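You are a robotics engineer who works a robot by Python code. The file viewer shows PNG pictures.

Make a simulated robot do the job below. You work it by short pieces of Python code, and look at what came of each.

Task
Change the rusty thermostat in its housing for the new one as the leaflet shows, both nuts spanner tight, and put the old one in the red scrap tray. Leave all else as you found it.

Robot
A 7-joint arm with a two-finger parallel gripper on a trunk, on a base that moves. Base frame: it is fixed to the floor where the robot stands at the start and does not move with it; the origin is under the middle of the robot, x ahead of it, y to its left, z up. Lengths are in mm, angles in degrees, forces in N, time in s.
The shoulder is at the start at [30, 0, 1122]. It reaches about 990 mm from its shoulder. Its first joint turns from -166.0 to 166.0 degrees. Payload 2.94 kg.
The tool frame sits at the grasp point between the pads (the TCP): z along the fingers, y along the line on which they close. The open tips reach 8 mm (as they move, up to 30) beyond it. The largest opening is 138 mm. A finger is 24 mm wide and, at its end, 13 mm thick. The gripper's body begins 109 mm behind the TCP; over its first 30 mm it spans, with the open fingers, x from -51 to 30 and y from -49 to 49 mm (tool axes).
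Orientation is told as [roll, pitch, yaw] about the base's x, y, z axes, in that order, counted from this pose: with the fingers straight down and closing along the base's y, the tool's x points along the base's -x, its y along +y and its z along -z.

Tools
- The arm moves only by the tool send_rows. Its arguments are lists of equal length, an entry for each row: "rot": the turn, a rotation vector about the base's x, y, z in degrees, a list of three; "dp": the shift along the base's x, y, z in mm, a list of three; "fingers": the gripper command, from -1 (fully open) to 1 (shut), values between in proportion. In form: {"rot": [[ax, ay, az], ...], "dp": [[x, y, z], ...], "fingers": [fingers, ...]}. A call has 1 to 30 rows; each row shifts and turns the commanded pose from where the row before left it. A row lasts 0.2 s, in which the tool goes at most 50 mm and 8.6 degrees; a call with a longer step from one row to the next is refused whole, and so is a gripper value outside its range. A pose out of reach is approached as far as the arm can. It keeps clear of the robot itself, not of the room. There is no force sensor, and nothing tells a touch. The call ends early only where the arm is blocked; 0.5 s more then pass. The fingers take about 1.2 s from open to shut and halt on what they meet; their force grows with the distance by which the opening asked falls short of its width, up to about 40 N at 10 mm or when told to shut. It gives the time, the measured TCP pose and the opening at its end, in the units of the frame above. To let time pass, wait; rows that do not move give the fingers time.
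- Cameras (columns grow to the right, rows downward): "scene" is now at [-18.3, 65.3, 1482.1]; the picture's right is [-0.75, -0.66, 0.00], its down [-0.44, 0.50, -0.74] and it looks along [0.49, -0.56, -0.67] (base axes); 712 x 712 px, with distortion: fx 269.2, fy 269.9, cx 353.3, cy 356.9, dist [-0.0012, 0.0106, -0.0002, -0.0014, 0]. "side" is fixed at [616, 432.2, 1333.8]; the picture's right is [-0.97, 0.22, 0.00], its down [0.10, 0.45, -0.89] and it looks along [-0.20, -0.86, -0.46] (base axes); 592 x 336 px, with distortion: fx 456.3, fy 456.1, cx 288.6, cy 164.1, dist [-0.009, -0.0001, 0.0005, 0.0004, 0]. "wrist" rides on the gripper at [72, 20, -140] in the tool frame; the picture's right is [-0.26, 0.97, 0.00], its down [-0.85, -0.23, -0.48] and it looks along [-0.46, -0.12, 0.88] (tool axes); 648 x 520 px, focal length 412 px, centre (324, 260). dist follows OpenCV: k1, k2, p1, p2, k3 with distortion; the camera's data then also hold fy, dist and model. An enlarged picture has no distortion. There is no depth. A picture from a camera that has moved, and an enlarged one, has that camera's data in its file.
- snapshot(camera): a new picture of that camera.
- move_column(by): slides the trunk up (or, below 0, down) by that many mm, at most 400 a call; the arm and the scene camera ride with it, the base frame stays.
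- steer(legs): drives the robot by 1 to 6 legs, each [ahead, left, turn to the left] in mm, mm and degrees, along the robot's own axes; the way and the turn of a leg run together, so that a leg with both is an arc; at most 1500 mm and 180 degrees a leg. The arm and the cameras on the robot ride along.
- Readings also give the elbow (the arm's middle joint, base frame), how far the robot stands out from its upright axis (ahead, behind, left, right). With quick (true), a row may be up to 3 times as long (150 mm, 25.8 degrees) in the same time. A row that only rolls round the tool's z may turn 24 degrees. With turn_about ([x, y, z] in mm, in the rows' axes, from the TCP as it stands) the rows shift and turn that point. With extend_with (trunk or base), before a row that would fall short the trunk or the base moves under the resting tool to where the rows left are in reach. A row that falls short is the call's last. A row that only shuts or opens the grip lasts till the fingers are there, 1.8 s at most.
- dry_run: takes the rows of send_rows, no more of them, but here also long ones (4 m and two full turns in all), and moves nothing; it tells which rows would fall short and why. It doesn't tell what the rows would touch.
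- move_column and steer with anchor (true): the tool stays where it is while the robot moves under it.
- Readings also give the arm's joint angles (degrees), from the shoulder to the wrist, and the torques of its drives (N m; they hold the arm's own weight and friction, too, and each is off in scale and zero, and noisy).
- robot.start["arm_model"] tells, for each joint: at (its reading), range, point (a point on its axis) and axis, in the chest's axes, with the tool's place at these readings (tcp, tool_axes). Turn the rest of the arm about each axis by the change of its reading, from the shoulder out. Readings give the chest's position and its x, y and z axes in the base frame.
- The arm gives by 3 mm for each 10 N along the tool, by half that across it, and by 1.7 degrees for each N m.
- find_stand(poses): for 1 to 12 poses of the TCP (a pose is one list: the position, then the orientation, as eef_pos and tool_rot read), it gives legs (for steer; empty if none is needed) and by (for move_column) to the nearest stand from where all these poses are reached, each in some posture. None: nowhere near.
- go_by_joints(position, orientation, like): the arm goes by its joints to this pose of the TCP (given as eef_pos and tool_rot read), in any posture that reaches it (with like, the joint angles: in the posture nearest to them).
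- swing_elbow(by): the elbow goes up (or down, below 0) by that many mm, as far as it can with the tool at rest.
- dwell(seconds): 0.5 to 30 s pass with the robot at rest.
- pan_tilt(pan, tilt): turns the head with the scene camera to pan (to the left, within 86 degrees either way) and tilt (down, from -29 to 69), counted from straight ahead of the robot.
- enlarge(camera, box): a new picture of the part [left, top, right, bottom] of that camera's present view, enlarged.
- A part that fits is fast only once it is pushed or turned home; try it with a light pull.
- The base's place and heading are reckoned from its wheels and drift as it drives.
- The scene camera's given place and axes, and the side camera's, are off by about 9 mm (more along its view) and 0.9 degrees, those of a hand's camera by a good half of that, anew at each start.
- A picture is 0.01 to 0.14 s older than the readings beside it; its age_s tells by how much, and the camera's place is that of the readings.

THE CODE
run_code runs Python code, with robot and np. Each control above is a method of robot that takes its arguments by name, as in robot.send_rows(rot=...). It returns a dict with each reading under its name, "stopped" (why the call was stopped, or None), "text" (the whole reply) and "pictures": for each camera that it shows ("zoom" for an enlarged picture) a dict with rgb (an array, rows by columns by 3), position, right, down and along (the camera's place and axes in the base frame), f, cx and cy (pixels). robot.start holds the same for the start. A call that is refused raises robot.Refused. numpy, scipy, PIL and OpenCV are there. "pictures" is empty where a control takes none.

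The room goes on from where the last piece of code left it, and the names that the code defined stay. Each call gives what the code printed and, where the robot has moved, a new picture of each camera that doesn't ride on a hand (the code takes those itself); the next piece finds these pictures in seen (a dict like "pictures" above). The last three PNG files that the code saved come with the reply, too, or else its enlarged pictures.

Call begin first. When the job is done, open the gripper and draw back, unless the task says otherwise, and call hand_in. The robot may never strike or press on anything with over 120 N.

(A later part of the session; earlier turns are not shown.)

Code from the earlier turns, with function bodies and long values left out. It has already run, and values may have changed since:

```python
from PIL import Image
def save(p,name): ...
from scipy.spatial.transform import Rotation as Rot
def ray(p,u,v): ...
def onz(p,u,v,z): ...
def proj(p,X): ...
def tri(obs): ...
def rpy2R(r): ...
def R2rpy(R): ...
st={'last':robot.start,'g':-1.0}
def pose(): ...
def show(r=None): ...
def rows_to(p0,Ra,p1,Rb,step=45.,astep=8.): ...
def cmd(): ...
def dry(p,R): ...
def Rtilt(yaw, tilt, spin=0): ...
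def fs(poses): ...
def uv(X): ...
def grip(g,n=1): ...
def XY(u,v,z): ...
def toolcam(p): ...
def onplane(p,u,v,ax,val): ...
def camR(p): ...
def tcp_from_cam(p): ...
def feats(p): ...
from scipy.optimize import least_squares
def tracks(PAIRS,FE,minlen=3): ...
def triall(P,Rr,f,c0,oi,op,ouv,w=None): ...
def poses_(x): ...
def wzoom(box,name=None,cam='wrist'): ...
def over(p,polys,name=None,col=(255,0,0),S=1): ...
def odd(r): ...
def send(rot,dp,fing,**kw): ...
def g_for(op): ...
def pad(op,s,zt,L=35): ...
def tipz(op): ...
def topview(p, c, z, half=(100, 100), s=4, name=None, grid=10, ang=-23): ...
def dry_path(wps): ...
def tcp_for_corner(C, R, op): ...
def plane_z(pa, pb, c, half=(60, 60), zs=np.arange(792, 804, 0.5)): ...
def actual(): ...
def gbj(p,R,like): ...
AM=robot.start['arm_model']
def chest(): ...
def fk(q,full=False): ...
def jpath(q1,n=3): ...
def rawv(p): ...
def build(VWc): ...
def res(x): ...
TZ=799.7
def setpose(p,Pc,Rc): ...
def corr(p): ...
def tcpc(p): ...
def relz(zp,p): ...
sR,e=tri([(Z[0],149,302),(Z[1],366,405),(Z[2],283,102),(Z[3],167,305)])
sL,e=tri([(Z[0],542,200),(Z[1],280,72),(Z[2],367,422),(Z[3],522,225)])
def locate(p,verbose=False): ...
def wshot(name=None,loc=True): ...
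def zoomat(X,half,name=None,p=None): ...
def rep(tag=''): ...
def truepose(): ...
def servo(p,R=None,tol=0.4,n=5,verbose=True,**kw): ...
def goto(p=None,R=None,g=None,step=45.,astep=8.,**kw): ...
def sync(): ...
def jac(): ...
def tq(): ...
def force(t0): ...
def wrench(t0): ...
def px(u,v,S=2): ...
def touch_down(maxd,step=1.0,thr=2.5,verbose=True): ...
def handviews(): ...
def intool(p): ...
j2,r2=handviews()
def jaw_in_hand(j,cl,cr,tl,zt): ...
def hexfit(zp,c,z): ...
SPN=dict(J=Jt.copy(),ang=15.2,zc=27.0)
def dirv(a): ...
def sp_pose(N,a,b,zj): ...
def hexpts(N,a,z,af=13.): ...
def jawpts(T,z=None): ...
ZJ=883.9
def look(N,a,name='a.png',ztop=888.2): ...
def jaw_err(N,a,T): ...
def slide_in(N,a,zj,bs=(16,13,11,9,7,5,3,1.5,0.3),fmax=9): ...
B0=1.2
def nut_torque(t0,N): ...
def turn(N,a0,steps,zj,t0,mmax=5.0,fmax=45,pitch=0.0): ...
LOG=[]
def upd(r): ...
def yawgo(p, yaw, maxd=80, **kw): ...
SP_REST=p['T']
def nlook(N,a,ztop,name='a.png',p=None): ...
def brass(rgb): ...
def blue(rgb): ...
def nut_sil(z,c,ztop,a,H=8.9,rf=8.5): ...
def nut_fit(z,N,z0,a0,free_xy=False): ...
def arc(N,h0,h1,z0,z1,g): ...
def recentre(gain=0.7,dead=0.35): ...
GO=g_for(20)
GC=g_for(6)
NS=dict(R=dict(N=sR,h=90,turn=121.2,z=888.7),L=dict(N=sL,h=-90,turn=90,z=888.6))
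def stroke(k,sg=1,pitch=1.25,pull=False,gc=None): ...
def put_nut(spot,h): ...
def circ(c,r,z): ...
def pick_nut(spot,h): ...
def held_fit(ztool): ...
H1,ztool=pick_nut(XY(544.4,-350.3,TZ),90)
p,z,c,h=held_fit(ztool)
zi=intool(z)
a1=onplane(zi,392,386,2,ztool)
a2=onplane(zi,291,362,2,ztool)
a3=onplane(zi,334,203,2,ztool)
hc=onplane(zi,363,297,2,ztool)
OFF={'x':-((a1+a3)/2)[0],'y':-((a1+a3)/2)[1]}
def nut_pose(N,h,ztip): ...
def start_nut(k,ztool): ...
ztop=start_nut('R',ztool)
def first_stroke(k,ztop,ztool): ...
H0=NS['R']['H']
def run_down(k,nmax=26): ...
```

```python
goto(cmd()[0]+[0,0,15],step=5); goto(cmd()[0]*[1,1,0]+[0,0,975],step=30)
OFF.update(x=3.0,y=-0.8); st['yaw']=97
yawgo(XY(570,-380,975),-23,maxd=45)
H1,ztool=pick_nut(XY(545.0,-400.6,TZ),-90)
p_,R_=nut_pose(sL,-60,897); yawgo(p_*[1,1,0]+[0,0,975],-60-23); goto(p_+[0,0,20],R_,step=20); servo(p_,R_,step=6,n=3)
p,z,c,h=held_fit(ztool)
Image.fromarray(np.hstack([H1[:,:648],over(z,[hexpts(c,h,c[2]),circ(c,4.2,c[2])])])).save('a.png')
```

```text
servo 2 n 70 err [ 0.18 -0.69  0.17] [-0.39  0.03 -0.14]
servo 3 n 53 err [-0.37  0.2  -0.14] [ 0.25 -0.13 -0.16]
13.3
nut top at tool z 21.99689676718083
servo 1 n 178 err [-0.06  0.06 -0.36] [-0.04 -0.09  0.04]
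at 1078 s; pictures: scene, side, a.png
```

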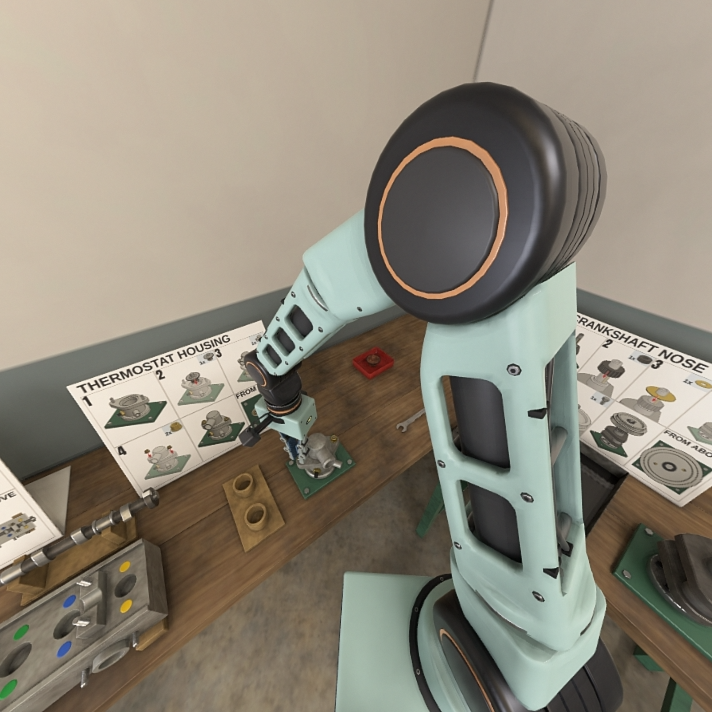

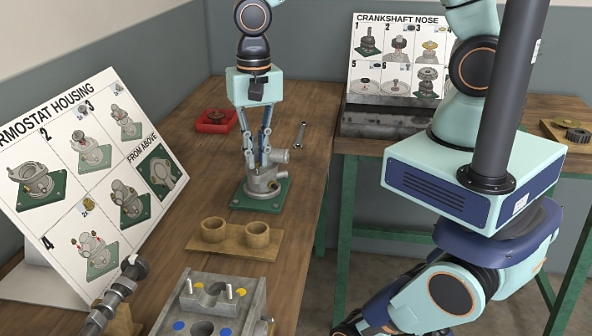

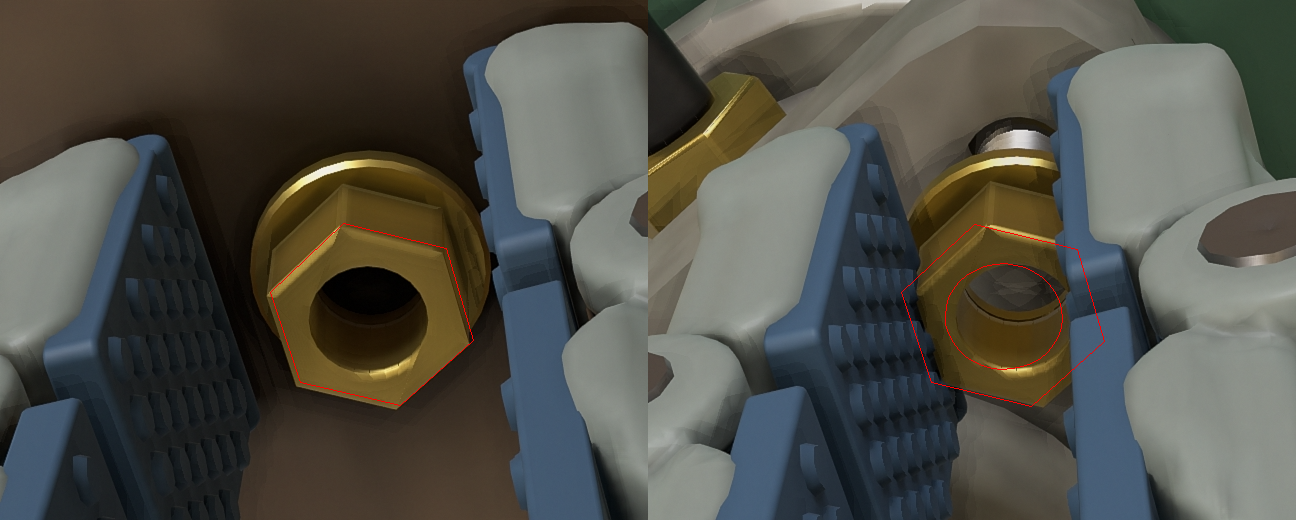

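```python
zi=intool(z); a1=onplane(zi,396,407,2,ztool); a3=onplane(zi,340,225,2,ztool); print((a1+a3)/2)
OFF.update(x=-((a1+a3)/2)[0],y=-((a1+a3)/2)[1])
ztop=start_nut('L',ztool)
assert abs(ztop-893)<1
first_stroke('L',ztop,ztool)
for i in range(2): stroke('L',sg=-1)
print(stroke('L',sg=-1,pull=True))
Image.fromarray(NS['L']['H']).save('a.png')
```

```text
[-3.28  0.87 22.  ]
servo 1 n 170 err [ 0.19 -0.09 -0.12] [-0.06 -0.11  0.01]
900.2 top 900.86 [ 0.1  -0.14] [-0.32  0.3   0.66]
899.4 top 899.91 [ 0.16 -0.11] [-0.16 -0.   -0.09]
898.6 top 898.65 [ 0.12 -0.09] [-0.09  0.28 -0.4 ]
897.8 top 897.65 [ 0.09 -0.2 ] [-0.11  0.17  0.05]
897.0 top 896.84 [-0.31  0.36] [-1.14  0.48  1.44]
896.2 top 895.61 [-0.33  0.28] [-0.13  0.4  -0.87]
895.4 top 895.69 [-0.26  0.27] [-0.6   0.24  0.83]
894.6 top 894.57 [-0.1   0.17] [-0.13  0.37 -0.47]
893.8 top 894.56 [-0.16  0.26] [-0.79  0.45  0.8 ]
893.0 top 893.27 [0.07 0.1 ] [-0.66  0.48  0.48]
892.2 top 893.22 [0.06 0.11] [ 0.15  0.16 -2.75]
891.4 top 893.26 [0.07 0.12] [ 0.64  0.24 -6.04]
dt [-0.84 -1.62  0.34 -1.19  0.6   0.03  0.  ] top 892.9939777892258
[-0.28 -0.21  0.25] (array([892.31, -59.73]), np.float64(1.662694117647059))
L turn -60 z 892.82 ang 2.6 c 1.5 op 13.0 13.0 t7 0.03 e [0.   0.32 0.74] 
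L turn -120 z 892.62 ang 1.9 c 1.4 op 13.1 13.1 t7 0.08 e [-0.33 -0.44  0.14] 
L turn -180 z 892.35 ang 1.0 c 1.6 op 13.2 13.2 t7 0.01 e [-0.41 -0.45  0.08] pull dz 0.87 F 5.4
False
at 1110 s; pictures: scene, side, a.png
```

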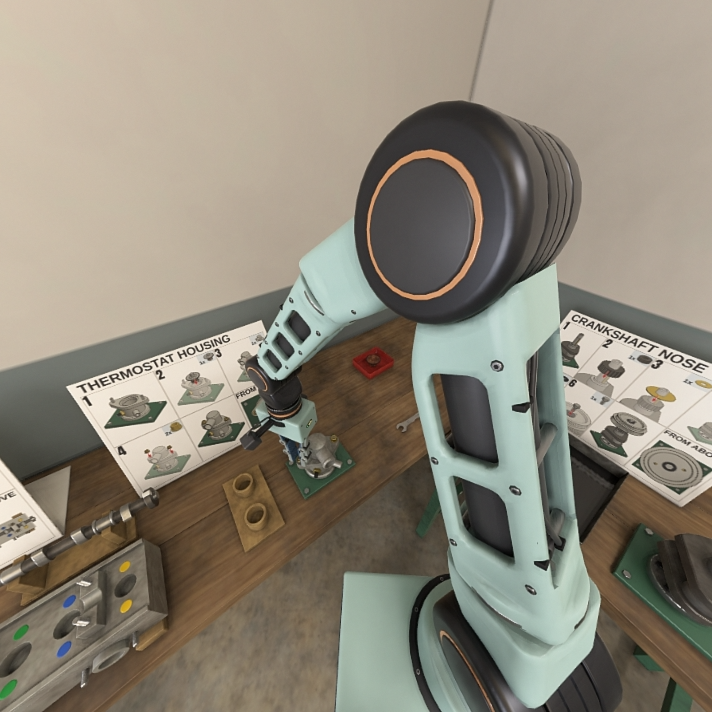

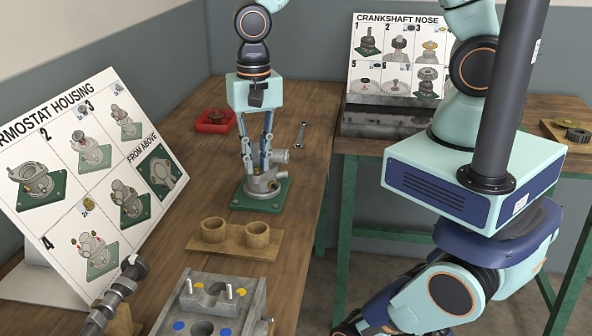

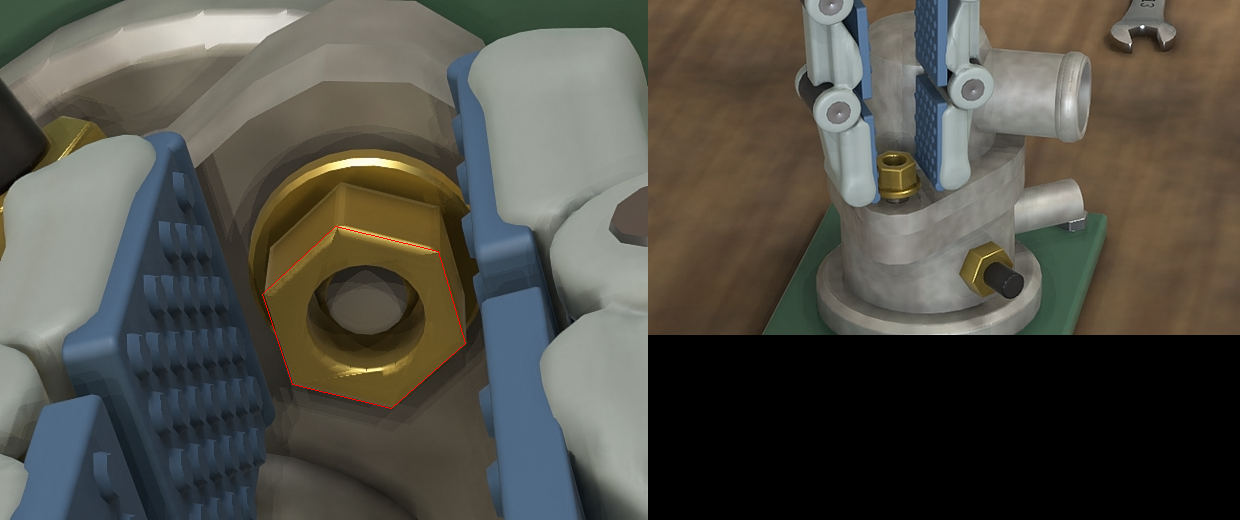

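```python
print(run_down('L')); Image.fromarray(NS['L']['H']).save('a.png')
```

```text
L turn -240 z 892.44 ang 1.3 c 1.6 13.5 [(0.05, 13.5)]
L turn -300 z 892.26 ang 1.9 c 1.4 13.3 [(0.03, 13.3)]
L turn -360 z 891.74 ang 1.7 c 1.6 13.2 [(0.06, 13.2)]
L turn -420 z 891.56 ang 1.1 c 1.5 13.2 [(0.02, 13.2)]
L turn -480 z 891.09 ang -0.2 c 2.2 13.5 [(-0.05, 13.5)]
L turn -540 z 891.23 ang 0.9 c 1.5 13.3 [(0.02, 13.3)]
L turn -600 z 891.00 ang 0.8 c 1.4 13.2 [(0.07, 13.2)]
L turn -660 z 890.60 ang 0.9 c 1.5 13.4 [(0.03, 13.4)]
L turn -720 z 890.46 ang -0.5 c 1.8 13.4 [(0.07, 13.4)]
L turn -780 z 890.33 ang 0.2 c 1.6 13.2 [(0.04, 13.2)]
L turn -840 z 890.08 ang 1.5 c 1.7 13.5 [(0.09, 13.5)]
L turn -900 z 889.69 ang 1.9 c 2.3 13.2 [(0.01, 13.2)]
L turn -960 z 889.96 ang -0.0 c 1.5 13.1 [(0.07, 13.1)]
L turn -1020 z 889.18 ang 0.6 c 1.8 13.0 [(0.05, 13.0)]
L turn -1080 z 889.37 ang -0.3 c 2.1 13.3 [(0.06, 13.3), (0.05, 13.3), (0.04, 13.3), (0.05, 13.3), (0.04, 13.3), (0.05, 13.3), (0.04, 13.3), (0.05, 13.3)]
L turn -1140 z 889.13 ang 2.3 c 1.9 13.5 [(-0.04, 13.5), (-0.06, 13.5), (-0.02, 13.5), (0.0, 13.5), (-0.02, 13.5), (0.04, 13.5), (0.05, 13.5), (0.0, 13.5)]
L turn -1200 z 889.08 ang 1.0 c 1.7 13.3 [(0.02, 13.3), (-0.03, 13.3), (-0.01, 13.3), (-0.03, 13.3), (-0.04, 13.3), (0.0, 13.3), (-0.02, 13.3), (-0.03, 13.3)]
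L turn -1260 z 888.67 ang 1.7 c 2.0 13.4 [(0.11, 13.4), (0.09, 13.4), (0.06, 13.4), (0.1, 13.4), (0.1, 13.4), (0.13, 13.4), (0.09, 13.4), (0.09, 13.4)]
L turn -1320 z 888.39 ang 0.3 c 1.5 13.2 [(0.04, 13.2), (0.06, 13.2), (0.04, 13.2), (0.05, 13.2), (0.05, 13.2), (0.05, 13.2), (0.06, 13.2), (0.09, 13.2)]
L turn -1380 z 888.40 ang 7.8 c 1.4 13.2 [(0.08, 13.2), (0.06, 13.2), (0.18, 13.2), (0.24, 13.2), (0.2, 13.2), (0.17, 13.6), (0.31, 13.6), (0.12, 13.6)]
L turn -1395 z 888.42 ang 7.6 c 1.4 13.5 [(0.17, 14.3), (0.15, 14.9)]
True
at 1250 s; pictures: scene, side, a.png
```

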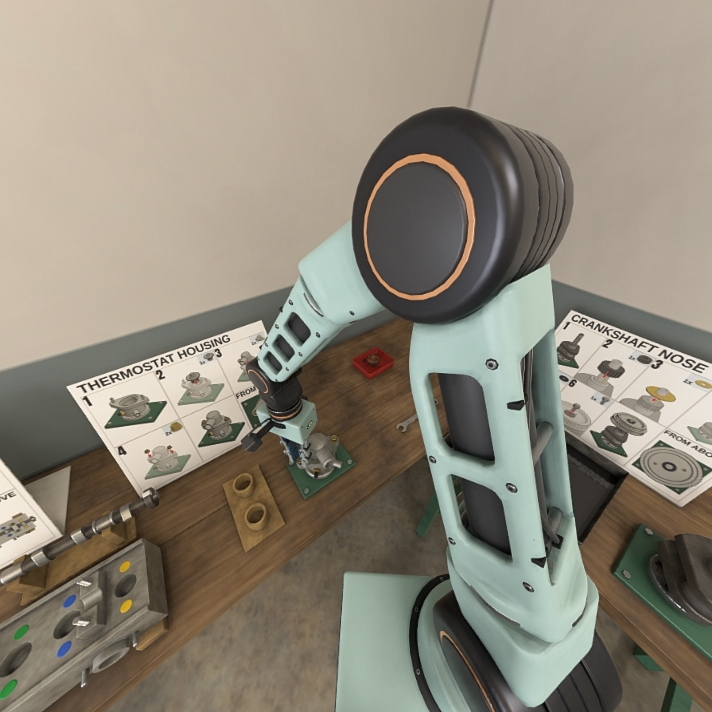

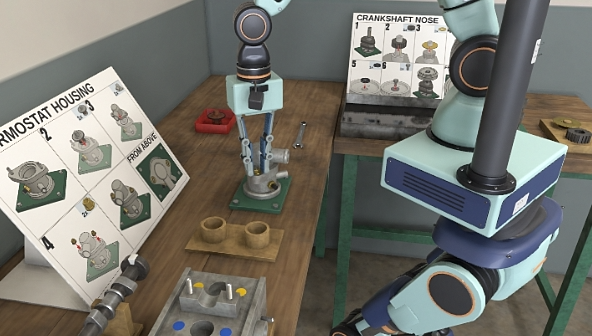

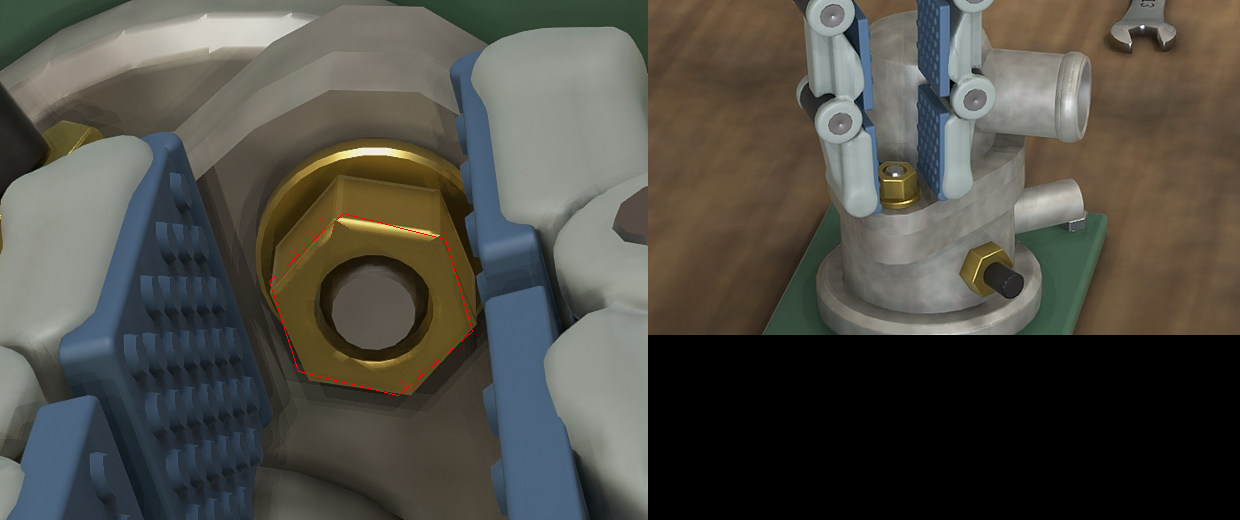

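```python
goto(cmd()[0]+[0,0,15],step=5); goto(cmd()[0]*[1,1,0]+[0,0,975],step=30); st['yaw']=-83
yawgo(XY(590,-400,975),-10,maxd=40,g=g_for(28)); yawgo(XY(560,-580,900),67,maxd=40)
print(uv(SP_REST[0]),R2rpy(SP_REST[1]))
Rs=Rtilt(67.2,0); goto(np.r_[SP_REST[0][:2],TZ+42],Rs,step=15); sync(); goto(np.r_[SP_REST[0][:2],TZ+42],Rs); upd(robot.dwell(seconds=0.5))
p=wshot(); print(p['n'],uv(p['T'][0])); over(p,[],'a.png',S=2);
```

```text
[ 559.84 -582.27  830.23] [ 0.14 -0.06 67.17]
16 [ 558.82 -582.36  842.53]
at 1261 s; pictures: scene, side, a.png
```

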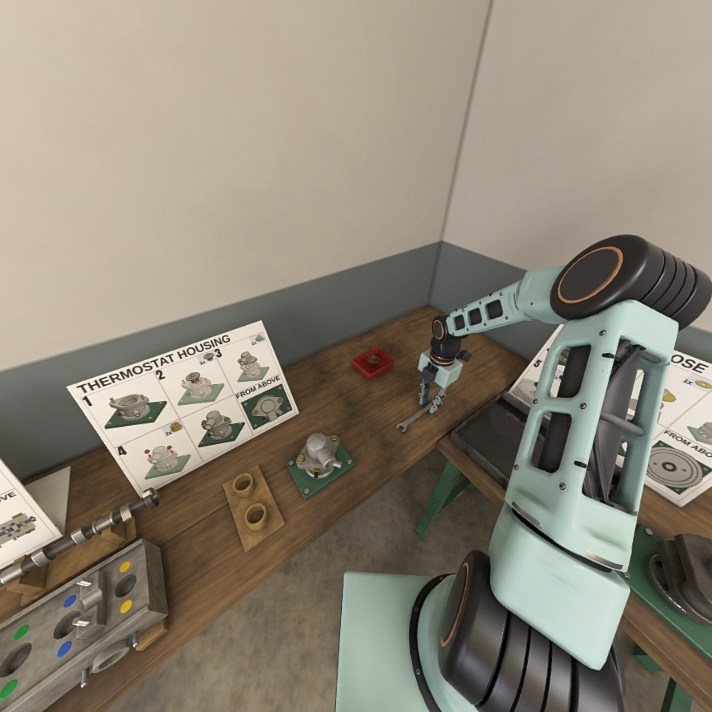

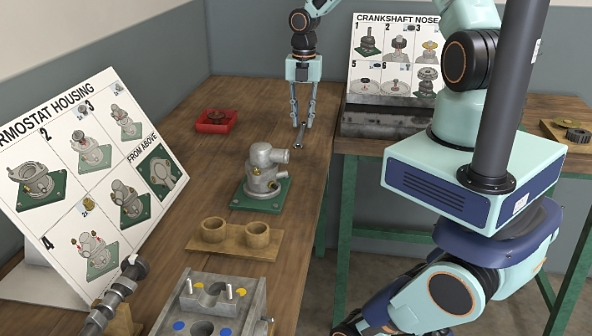

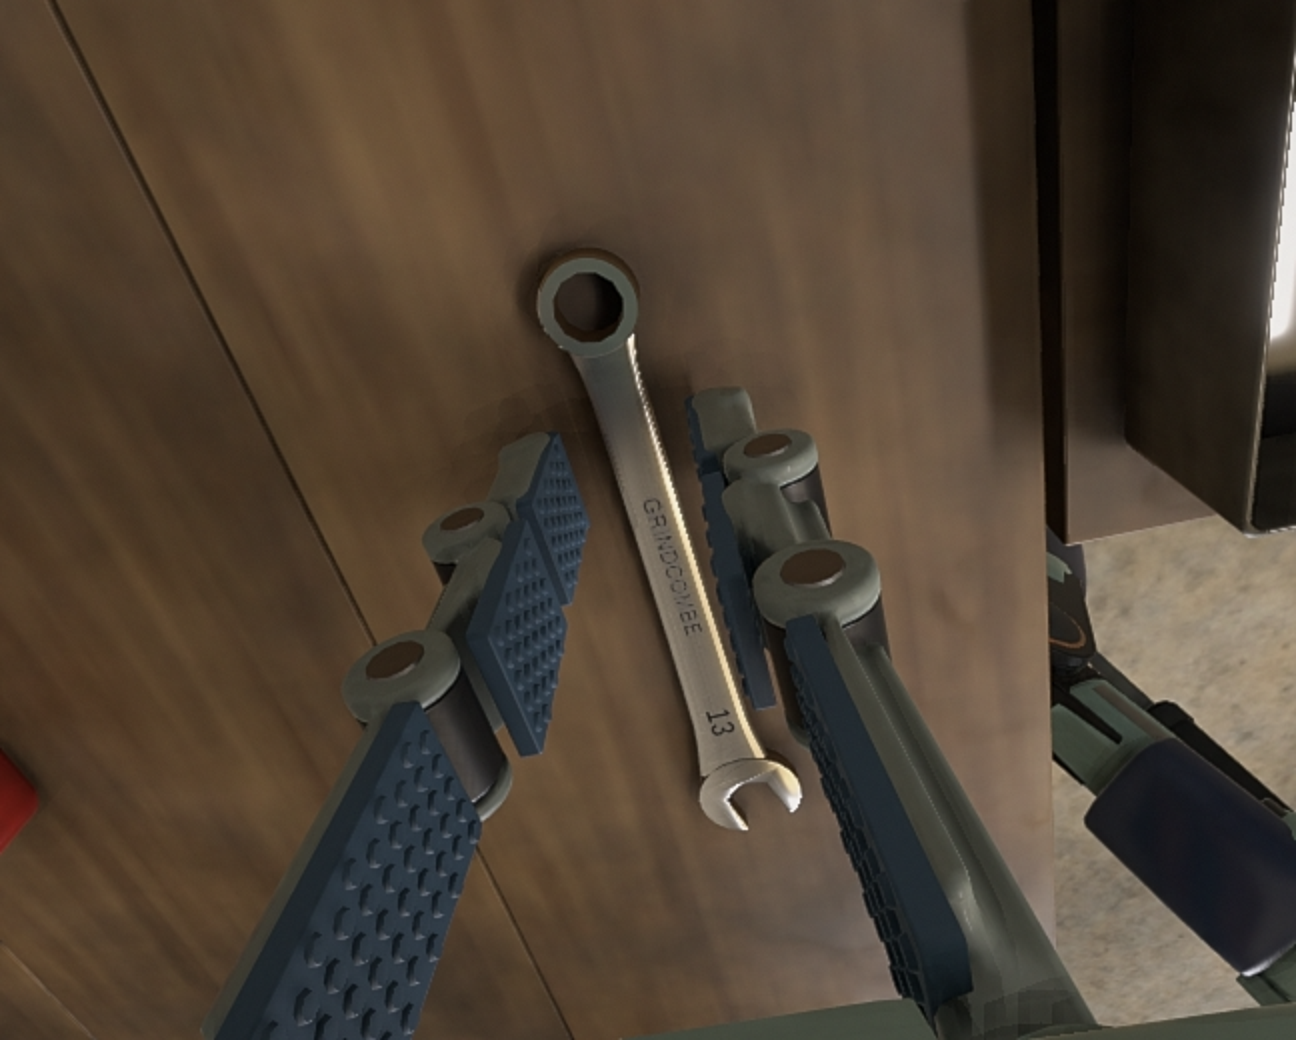

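```python
t,Rt=p['T']; rc=Rt.T@(onz(p,*px(588,306),809.4)-t); print(rc)
goto(cmd()[0]+Rt[:,0]*(rc[0]-35.0),g=g_for(22)); upd(robot.dwell(seconds=0.5))
goto(cmd()[0]-[0,0,9],step=3)
f=touch_down(10); print(f)
goto(cmd()[0]+[0,0,-f[2]/3+0.6])
for o in (17,13,9): r=grip(g_for(o)); print(r['opening'],end=' ')
r=grip(1); upd(robot.dwell(seconds=0.5)); show()
goto(cmd()[0]+[0,0,30],step=6); j3,r3=handviews()
Image.fromarray(np.vstack([np.hstack([j2['rgb'],j3['rgb']]),np.hstack([r2['rgb'],r3['rgb']])])).save('a.png')
```

```text
[34.8   0.34 33.16]
831.7 833.3 [ 0.02 -0.   -0.53] | 830.7 831.6 [0.03 0.1  0.04] | 829.7 830.8 [ 0.21  0.05 -0.96] | 828.7 829.7 [ 0.09 -0.04 -0.84] | 827.7 829.7 [ 0.19 -0.12 -2.71] | 
[ 0.19 -0.12 -2.71]
16.7 13.3 13.3 t 1268.6 pos [286.7, -753.1, 829.7] rot [-0.1, 0.1, 67.5] open 12.8 q [29.1, 49.0, 31.6, 97.8, -35.1, 43.4, -110.3] stop None
at 1270 s; pictures: scene, side, a.png
```

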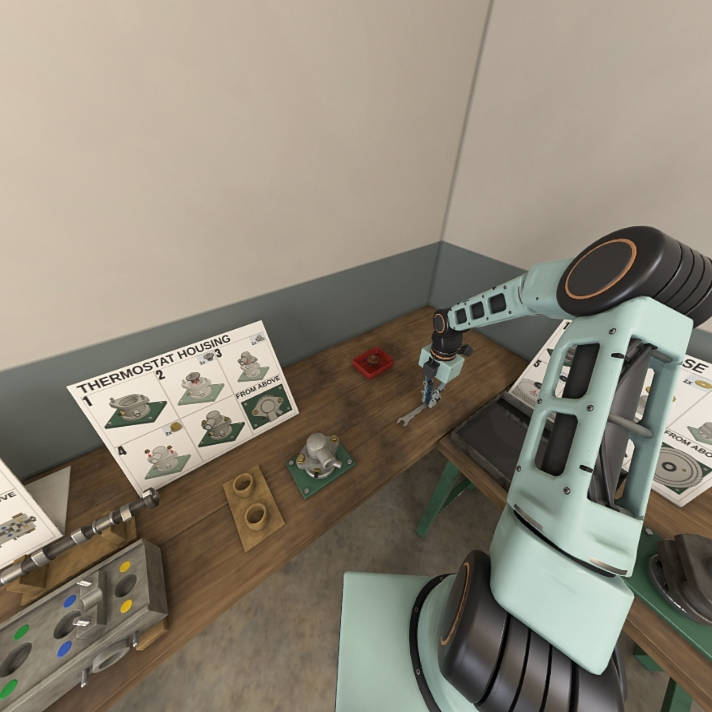

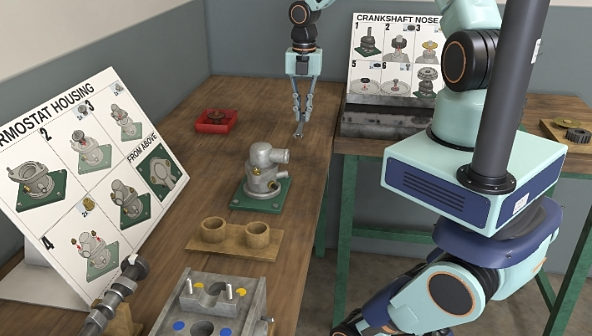

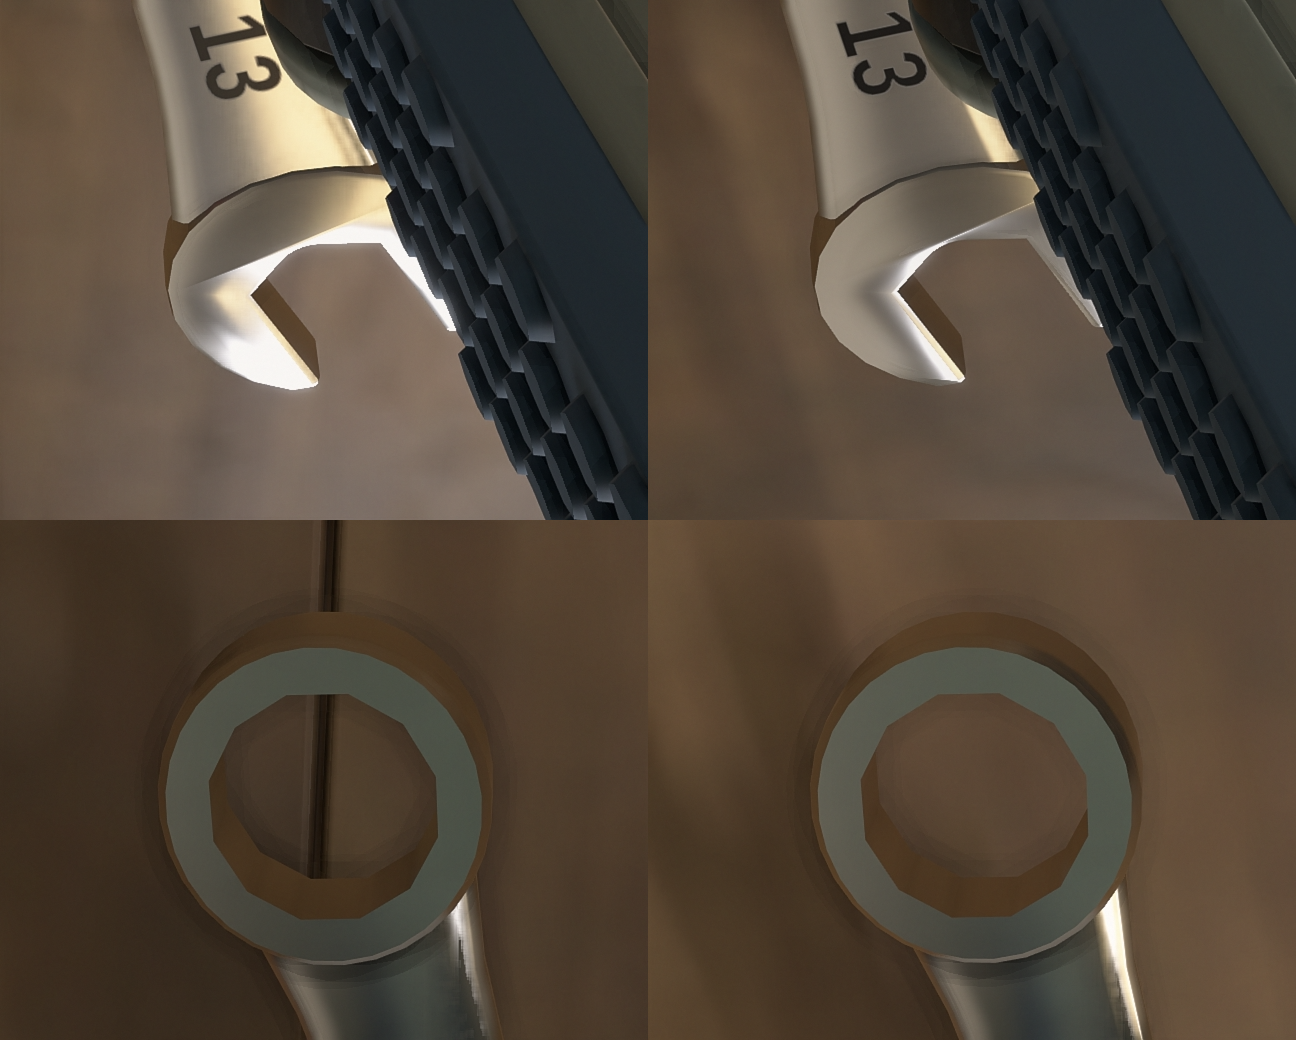

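```python
Jt,Dt=jaw_in_hand(j3,(250,292),(379,239),(316,378),24.5); SPN.update(J=Jt.copy(),zc=27.5); print(Jt)
def frames(q):
    Rr=np.eye(3); t=np.zeros(3); pts=[];axs=[];Rs_=[]
    for i in range(7):
        a=np.array(AM['axis'][i]);a=a/np.linalg.norm(a);p=np.array(AM['point'][i])
        pts.append((Rr@p+t)/1000); axs.append(Rr@a)
        Ri=Rot.from_rotvec(a*np.radians(q[i]-AM['at'][i])).as_matrix(); t=t+Rr@(p-Ri@p); Rr=Rr@Ri; Rs_.append(Rr)
    return pts,axs,Rs_
def greg(q):
    pts,axs,Rs_=frames(q); Y=np.zeros((7,21)); g=np.array([0,0,9.81])
    for j in range(7):
        for i in range(j,7):
            for k in range(3): Y[j,3*i+k]=axs[j]@np.cross(Rs_[i][:,k],g)
    return Y
D_=[l for l in LOG if l[4]=='free']; Yall=np.array([greg(l[1]) for l in D_]); Tall=np.array([l[2] for l in D_]); print(len(D_))
sig=np.array([0.4,0.5,0.35,0.3,0.12,0.15,0.05])
def gres(y): return np.r_[((Yall@y[:21]*(1+y[21:28])+y[28:35]-Tall)/sig).ravel(),y[:21]/3,y[21:28]/0.02,y[28:35]/0.3]
s=least_squares(gres,np.zeros(35),loss='soft_l1'); GM=s.x
def grav(q): return greg(q)@GM[:21]*(1+GM[21:28])+GM[28:35]
rs=np.array([l[2]-grav(l[1]) for l in D_]); print(np.median(np.abs(rs),axis=0)*1.48,GM[21:28],GM[28:35])
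def wr_q(q,tau):
    P_,R_,pts,axs=fk(q,True); J=np.vstack([np.cross(axs,(P_-pts)/1000).T,axs.T]); wgt=1/sig
    w_=np.linalg.lstsq(J.T*wgt[:,None],(tau-grav(q))*wgt,rcond=None)[0]; return P_,w_,J
def Mnut(q,tau,N):
    # torque about the nut's axis: virtual work along the arc
    P_,w_,J=wr_q(q,tau); r_=(P_-N)/1000; return np.cross(r_,w_[:3])[2]+w_[5],np.r_[uv(w_[:3]),w_[5]]
for tag,N in (('turnR',sR),('turnL',sL)):
    print(tag,np.round([Mnut(l[1],l[2],N)[0] for l in LOG if l[4]==tag],2))
```

```text
gap 13.471390548658013 side 13.476003134753894 ang 15.08277981006084 16.118542663955935
[-115.03    3.34   24.5 ]
1050
[0.44 0.49 0.28 0.33 0.1  0.12 0.05] [ 0.    0.02 -0.01 -0.01 -0.    0.    0.  ] [-0.05  0.07  0.34  0.33  0.01 -0.13  0.04]
turnR [ 0.44  0.44 -0.27  0.16  0.03 -0.   -0.15  0.02  0.09 -0.31 -0.34 -0.4  -0.34  0.29 -0.27  0.   -0.1  -0.25 -0.3  -0.1 ]
turnL [ 0.09  0.15  0.13  0.1   0.22  0.16  0.03  0.07  0.18  0.33  0.38  0.22 -0.03  0.3   0.03 -0.05  0.27 -0.1   0.03 -0.16 -0.06 -0.18  0.12 -0.1
  0.17  0.04 -0.25 -0.   -0.17 -0.31 -0.16 -0.03 -0.16  0.3   0.43]
at 1270 s; pictures: none, as the robot has not moved
```

```python
zz=NS['R']['zimg']; zl=NS['L']['zimg']
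def vang(z,N,pts):
    out=[]
    P_=[onz(z,u,v,888.3) for u,v in pts]
    for A_,B_ in zip(P_[:-1],P_[1:]): d=uv(B_-A_); out.append(np.degrees(np.arctan2(d[1],d[0]))%60)
    return np.round(out,1)
print(vang(zz,sR,[(347,222),(281,294),(319,381),(420,400),(484,328)]),vang(zl,sL,[(335,218),(271,294),(309,381),(412,395),(476,322)]))
aR0=125.5
goto(cmd()[0]*[1,1,0]+[0,0,965]); st['yaw']=67
p_,R_=sp_pose(sR,aR0,24,ZJ); print(uv(p_)); yawgo(p_+[0,0,55],aR0-38.2); servo(p_+[0,0,15],R_,step=15,n=3)
p_,R_=sp_pose(sR,aR0,20,ZJ); servo(p_,R_,step=5,tol=0.4)
look(sR,aR0); show()
```

```text
[4.3 5.1 2.8 6.8] [7.  5.2 6.5 7.5]
[ 659.13 -390.93  911.4 ]
servo 3 n 60 err [ 0.57 -0.22  0.23] [ 0.33  0.12 -0.2 ]
servo 1 n 56 err [ 0.36 -0.35  0.12] [-0.17 -0.18 -0.17]
t 1276.7 pos [452.4, -614.1, 912.2] rot [-0.1, 0.2, 87.3] open 12.8 q [12.4, 39.2, 41.2, 103.1, -33.0, 50.1, -105.5] stop None
at 1277 s; pictures: scene, side, a.png
```

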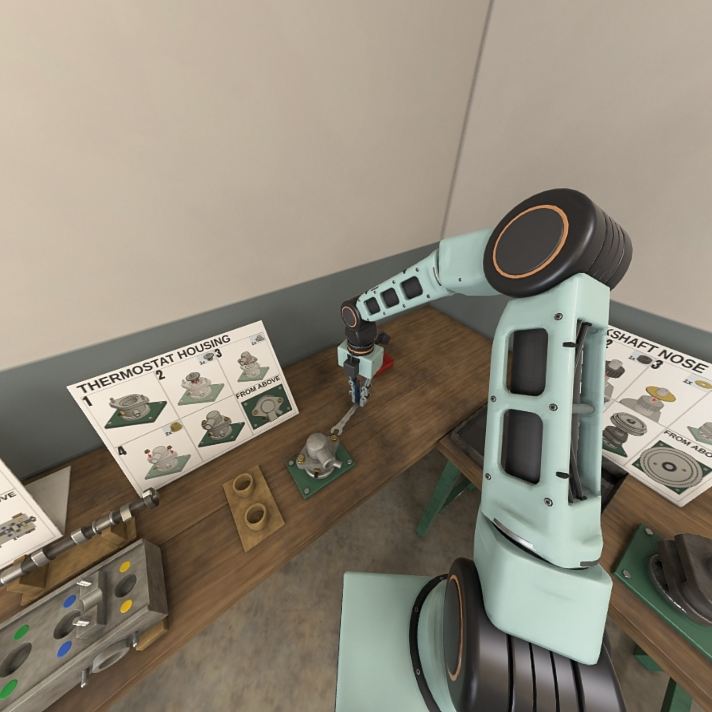

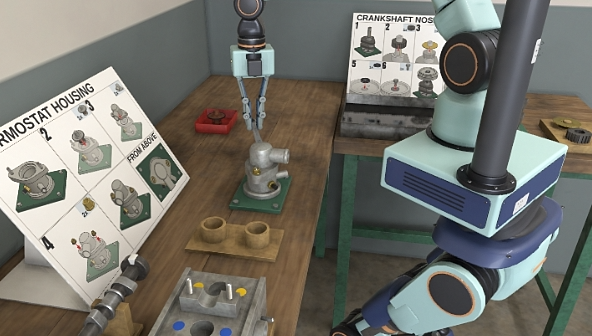

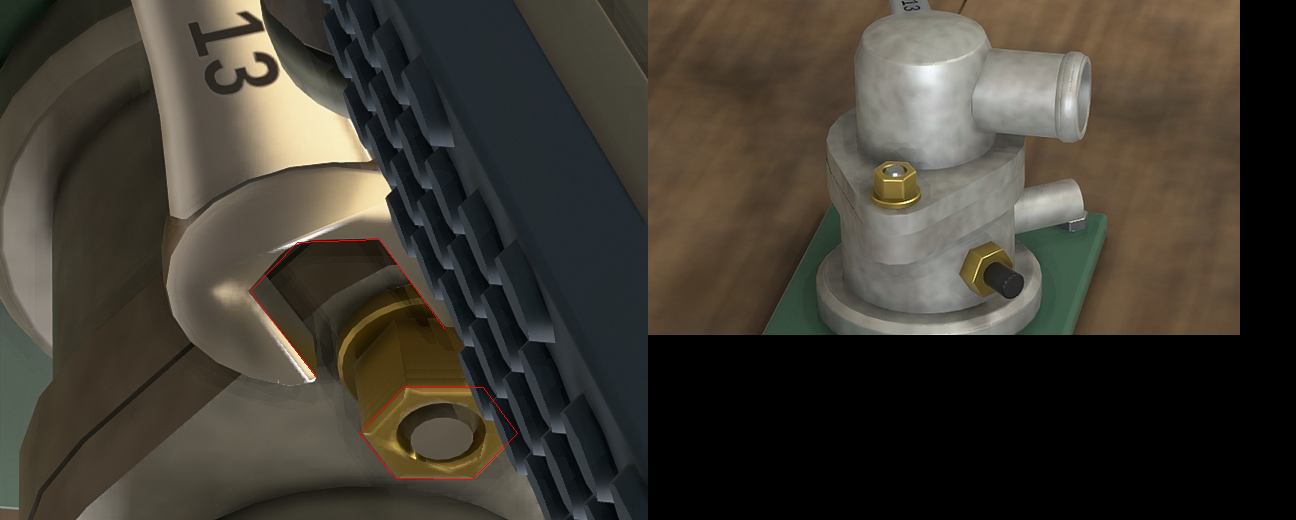

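```python
def tighten(N,a0,amin,mstop,da=2.0,zj=None,b=None):
    a=a0; hist=[]; zj=ZJ if zj is None else zj; b=B0 if b is None else b
    while a-da>=amin:
        a-=da; p_,R_=sp_pose(N,a,b,zj); goto(p_,R_,step=2.5,astep=1.2); T=truepose(); e=jaw_err(N,a,T)
        M,w_=Mnut(st['last']['joint angles'],tq(),N); hist.append(M)
        print('a %.1f n %d'%(a,st['w']['n']),e,'M %.2f'%M,'F',np.array([w_[:2]@uv(dirv(a))[:2],w_[:2]@uv(dirv(a+90))[:2],w_[2]]),'Mz %.2f'%w_[3],st['last']['opening'])
        if -np.mean(hist[-2:])>mstop or -M>mstop+0.5 or np.linalg.norm(w_[:3])>45 or e[3]>4: break
    return a
ok=slide_in(sR,aR0,ZJ,bs=(16,13,11,9,7,5,3,1.5,0.8)); print(ok)
st['tag']='tightR'; look(sR,aR0,'a.png')
if ok:
    a=tighten(sR,aR0,60,1.0); look(sR,a+5,'b.png')
```

```text
16 n 62 [ 17.29  -0.66 883.79  -0.16] F along,lat,z [-0.05  0.   -0.43]
13 n 62 [ 14.91   0.32 884.75  -0.2 ] F along,lat,z [ 0.08  0.1  -0.74]
11 n 56 [ 13.14   0.52 883.66  -0.15] F along,lat,z [ 0.33 -0.94 -2.29]
9 n 48 [ 12.85   0.29 883.32  -0.32] F along,lat,z [ 3.57 -1.65 -2.61]
7 n 78 [ 12.93   0.43 883.34  -0.49] F along,lat,z [ 8.59 -0.77 -0.92]
5 n 62 [ 12.65   0.69 883.37  -0.64] F along,lat,z [11.73 -1.48 -3.04]
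False
at 1280 s; pictures: scene, side, a.png
```

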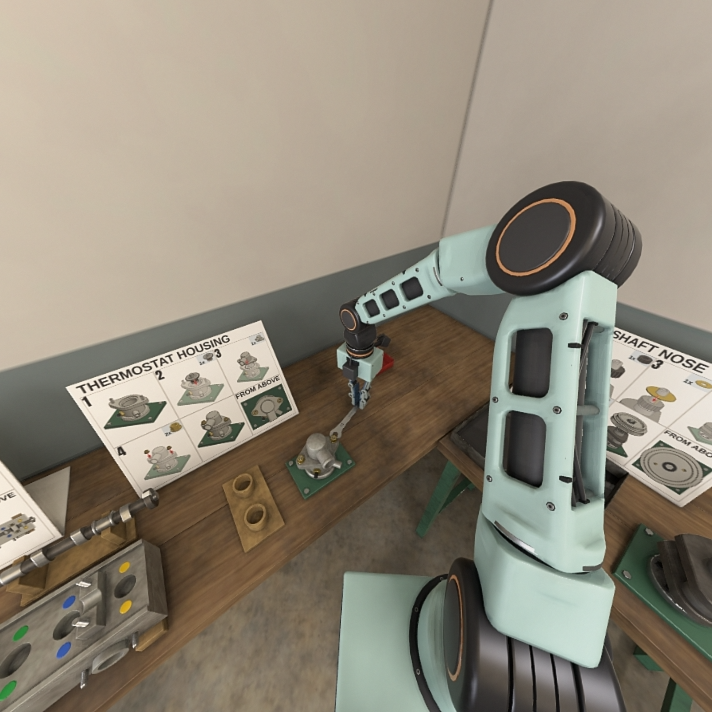

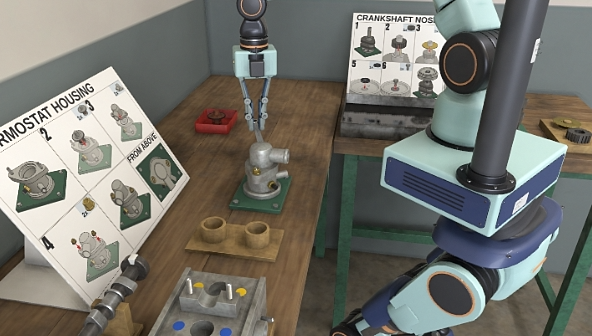

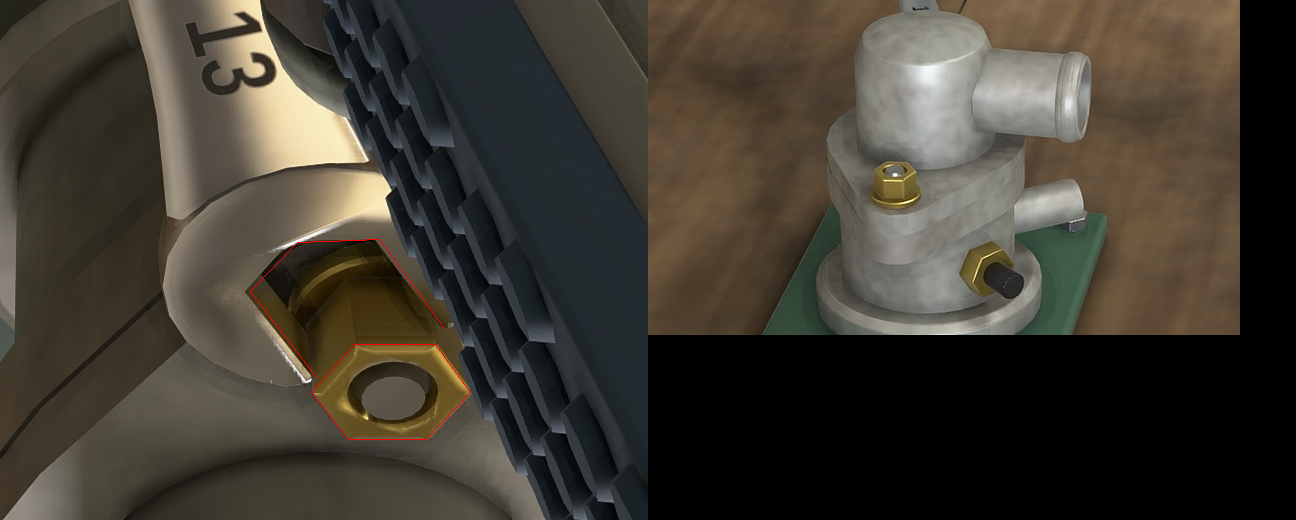

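```python
def engage(N,a,zj,lat0=0.0):
    for tr,lat in enumerate((lat0,lat0-0.35,lat0+0.35,lat0-0.7)):
        Nn=N+lat*dirv(a+90)
        p_,R_=sp_pose(Nn,a,15.5,zj); goto(p_,R_,step=3)
        for i in range(6):
            T=truepose(); e=jaw_err(Nn,a,T)
            if abs(e[1])<0.2 and abs(e[0]-15.5)<0.8 and abs(e[2]-zj)<0.6: break
            st['cmd']=(st['cmd'][0]+0.7*e[1]*dirv(a+90)-0.6*(e[0]-15.5)*dirv(a)+[0,0,0.5*(e[2]-zj)],st['cmd'][1]); goto(p_,R_)
        t0=tq(); ok=True
        for b in (14,12.5,11,9,7,5,3,1.5,0.7):
            p_,R_=sp_pose(Nn,a,b,zj); goto(p_,R_); e=jaw_err(N,a,truepose()); f=force(t0); fa=f[:2]@uv(dirv(a))[:2]
            print(tr,b,e,'Fa %.1f'%fa)
            if e[0]-b>3 or fa>8: ok=False; break
        if ok: return True
    p_,R_=sp_pose(N,a,18,zj); goto(p_,R_,step=3); return False
st['tag']='free'
ok=engage(sR,aR0,ZJ,-0.1); print(ok)
st['tag']='tightR'; look(sR,aR0,'a.png')
if ok:
    a=tighten(sR,aR0,60,1.0); look(sR,a+5,'b.png')
```

```text
0 14 [ 15.43   0.26 883.78   0.01] Fa 0.2
0 12.5 [ 12.99   0.46 883.61   0.24] Fa 0.4
0 11 [ 12.18   0.54 884.3    0.1 ] Fa 0.3
0 9 [ 10.35   0.38 883.84   0.24] Fa 0.5
0 7 [  9.13   0.46 883.6    0.32] Fa 0.6
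0 5 [  6.36   0.28 883.99   0.31] Fa 0.1
0 3 [  4.3    0.36 883.68   0.29] Fa 0.4
0 1.5 [  3.1    0.35 884.37   0.27] Fa 0.5
0 0.7 [  2.     0.35 883.84   0.25] Fa 0.1
True
a 123.5 n 72 [  1.99   0.41 883.93   0.21] M 0.29 F [-2.35 -3.58 -0.62] Mz -0.18 12.8
a 121.5 n 95 [  1.62   0.42 883.66   0.25] M -0.09 F [-1.06 -0.3   1.02] Mz -0.16 12.8
a 119.5 n 73 [  1.58   0.33 883.43   0.25] M 0.02 F [-3.97 -1.61  0.16] Mz -0.27 12.8
a 117.5 n 81 [  1.61   0.01 883.55   0.44] M -0.04 F [-3.72 -0.98  0.95] Mz -0.26 12.8
a 115.5 n 90 [  1.52   0.07 883.52   0.56] M -0.46 F [-1.64  2.82  1.85] Mz -0.18 12.8
a 113.5 n 86 [  1.56  -0.19 883.47   0.21] M 0.01 F [-3.19 -0.8   1.49] Mz -0.17 12.8
a 111.5 n 78 [  1.79  -0.45 883.69   0.51] M -0.27 F [-1.42 -0.54  2.21] Mz -0.37 12.8
a 109.5 n 88 [  1.68  -0.31 883.7    0.59] M -0.23 F [-1.58  0.52  1.38] Mz -0.22 12.8
a 107.5 n 106 [  1.55  -0.36 883.5    0.36] M -0.30 F [ 0.05  0.18 -0.26] Mz -0.27 12.8
a 105.5 n 103 [  1.63  -0.48 883.74   0.27] M -0.59 F [2.26 1.87 1.98] Mz -0.32 12.8
a 103.5 n 90 [  1.7   -0.41 883.71   0.37] M -0.55 F [1.86 1.73 1.24] Mz -0.31 12.8
a 101.5 n 91 [  1.69  -0.39 883.75   0.12] M -0.09 F [-1.01 -0.74  1.17] Mz -0.20 12.8
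a 99.5 n 105 [  1.67  -0.38 883.75   0.1 ] M -0.08 F [-2.43 -0.05  2.  ] Mz -0.16 12.8
a 97.5 n 104 [  1.58  -0.34 883.45  -0.04] M -0.51 F [-0.25  1.92  0.97] Mz -0.29 12.8
a 95.5 n 109 [  1.66  -0.3  883.61   0.26] M -0.46 F [-0.88  1.85 -0.17] Mz -0.28 12.8
a 93.5 n 103 [  1.76  -0.27 883.61   0.09] M -0.52 F [1.76 0.75 0.4 ] Mz -0.38 12.8
a 91.5 n 119 [  1.71  -0.25 883.82   0.18] M -0.13 F [-0.98 -0.88 -0.99] Mz -0.25 12.8
a 89.5 n 112 [  1.82  -0.45 883.76   0.12] M -0.72 F [1.68 2.34 1.73] Mz -0.41 12.8
a 87.5 n 124 [  1.58  -0.22 883.43   0.21] M -0.17 F [-0.19 -0.76  0.07] Mz -0.26 12.8
a 85.5 n 134 [  1.67  -0.48 883.54   0.19] M -0.38 F [-1.51  0.09 -0.41] Mz -0.41 12.8
a 83.5 n 126 [  1.86  -0.54 883.85   0.13] M -0.58 F [-2.27  1.73  0.7 ] Mz -0.44 12.8
a 81.5 n 118 [  1.71  -0.56 883.87   0.15] M -0.60 F [-1.34  0.96  2.8 ] Mz -0.52 12.8
a 79.5 n 120 [  1.91  -0.53 883.62   0.05] M -0.37 F [-1.18  0.73  1.25] Mz -0.32 13.3
a 77.5 n 116 [  1.8   -0.65 883.63  -0.16] M -0.49 F [-0.5   1.07  1.87] Mz -0.38 13.3
a 75.5 n 127 [  1.89  -0.58 884.03   0.21] M -0.61 F [-0.01  2.66  1.  ] Mz -0.31 13.3
a 73.5 n 118 [  1.79  -0.66 883.85   0.08] M -0.31 F [-1.03  0.6   0.68] Mz -0.27 13.3
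a 71.5 n 110 [  1.81  -0.58 883.84  -0.05] M -0.54 F [0.42 1.01 0.22] Mz -0.42 13.3
a 69.5 n 106 [  1.77  -0.69 883.99   0.09] M -0.60 F [0.69 1.45 0.33] Mz -0.41 13.3
a 67.5 n 110 [  1.78  -0.73 883.76   0.07] M -0.66 F [ 1.33  1.59 -0.1 ] Mz -0.44 13.3
a 65.5 n 128 [  1.88  -0.58 883.99   0.26] M -0.56 F [-0.49  2.26  1.  ] Mz -0.32 13.3
a 63.5 n 136 [  1.82  -0.62 883.74   0.03] M -0.22 F [-0.25 -1.77  1.49] Mz -0.42 13.3
a 61.5 n 123 [  1.88  -0.86 883.66   0.28] M -0.55 F [ 0.07  0.35 -1.47] Mz -0.51 13.3
at 1310 s; pictures: scene, side, a.png, b.png
```

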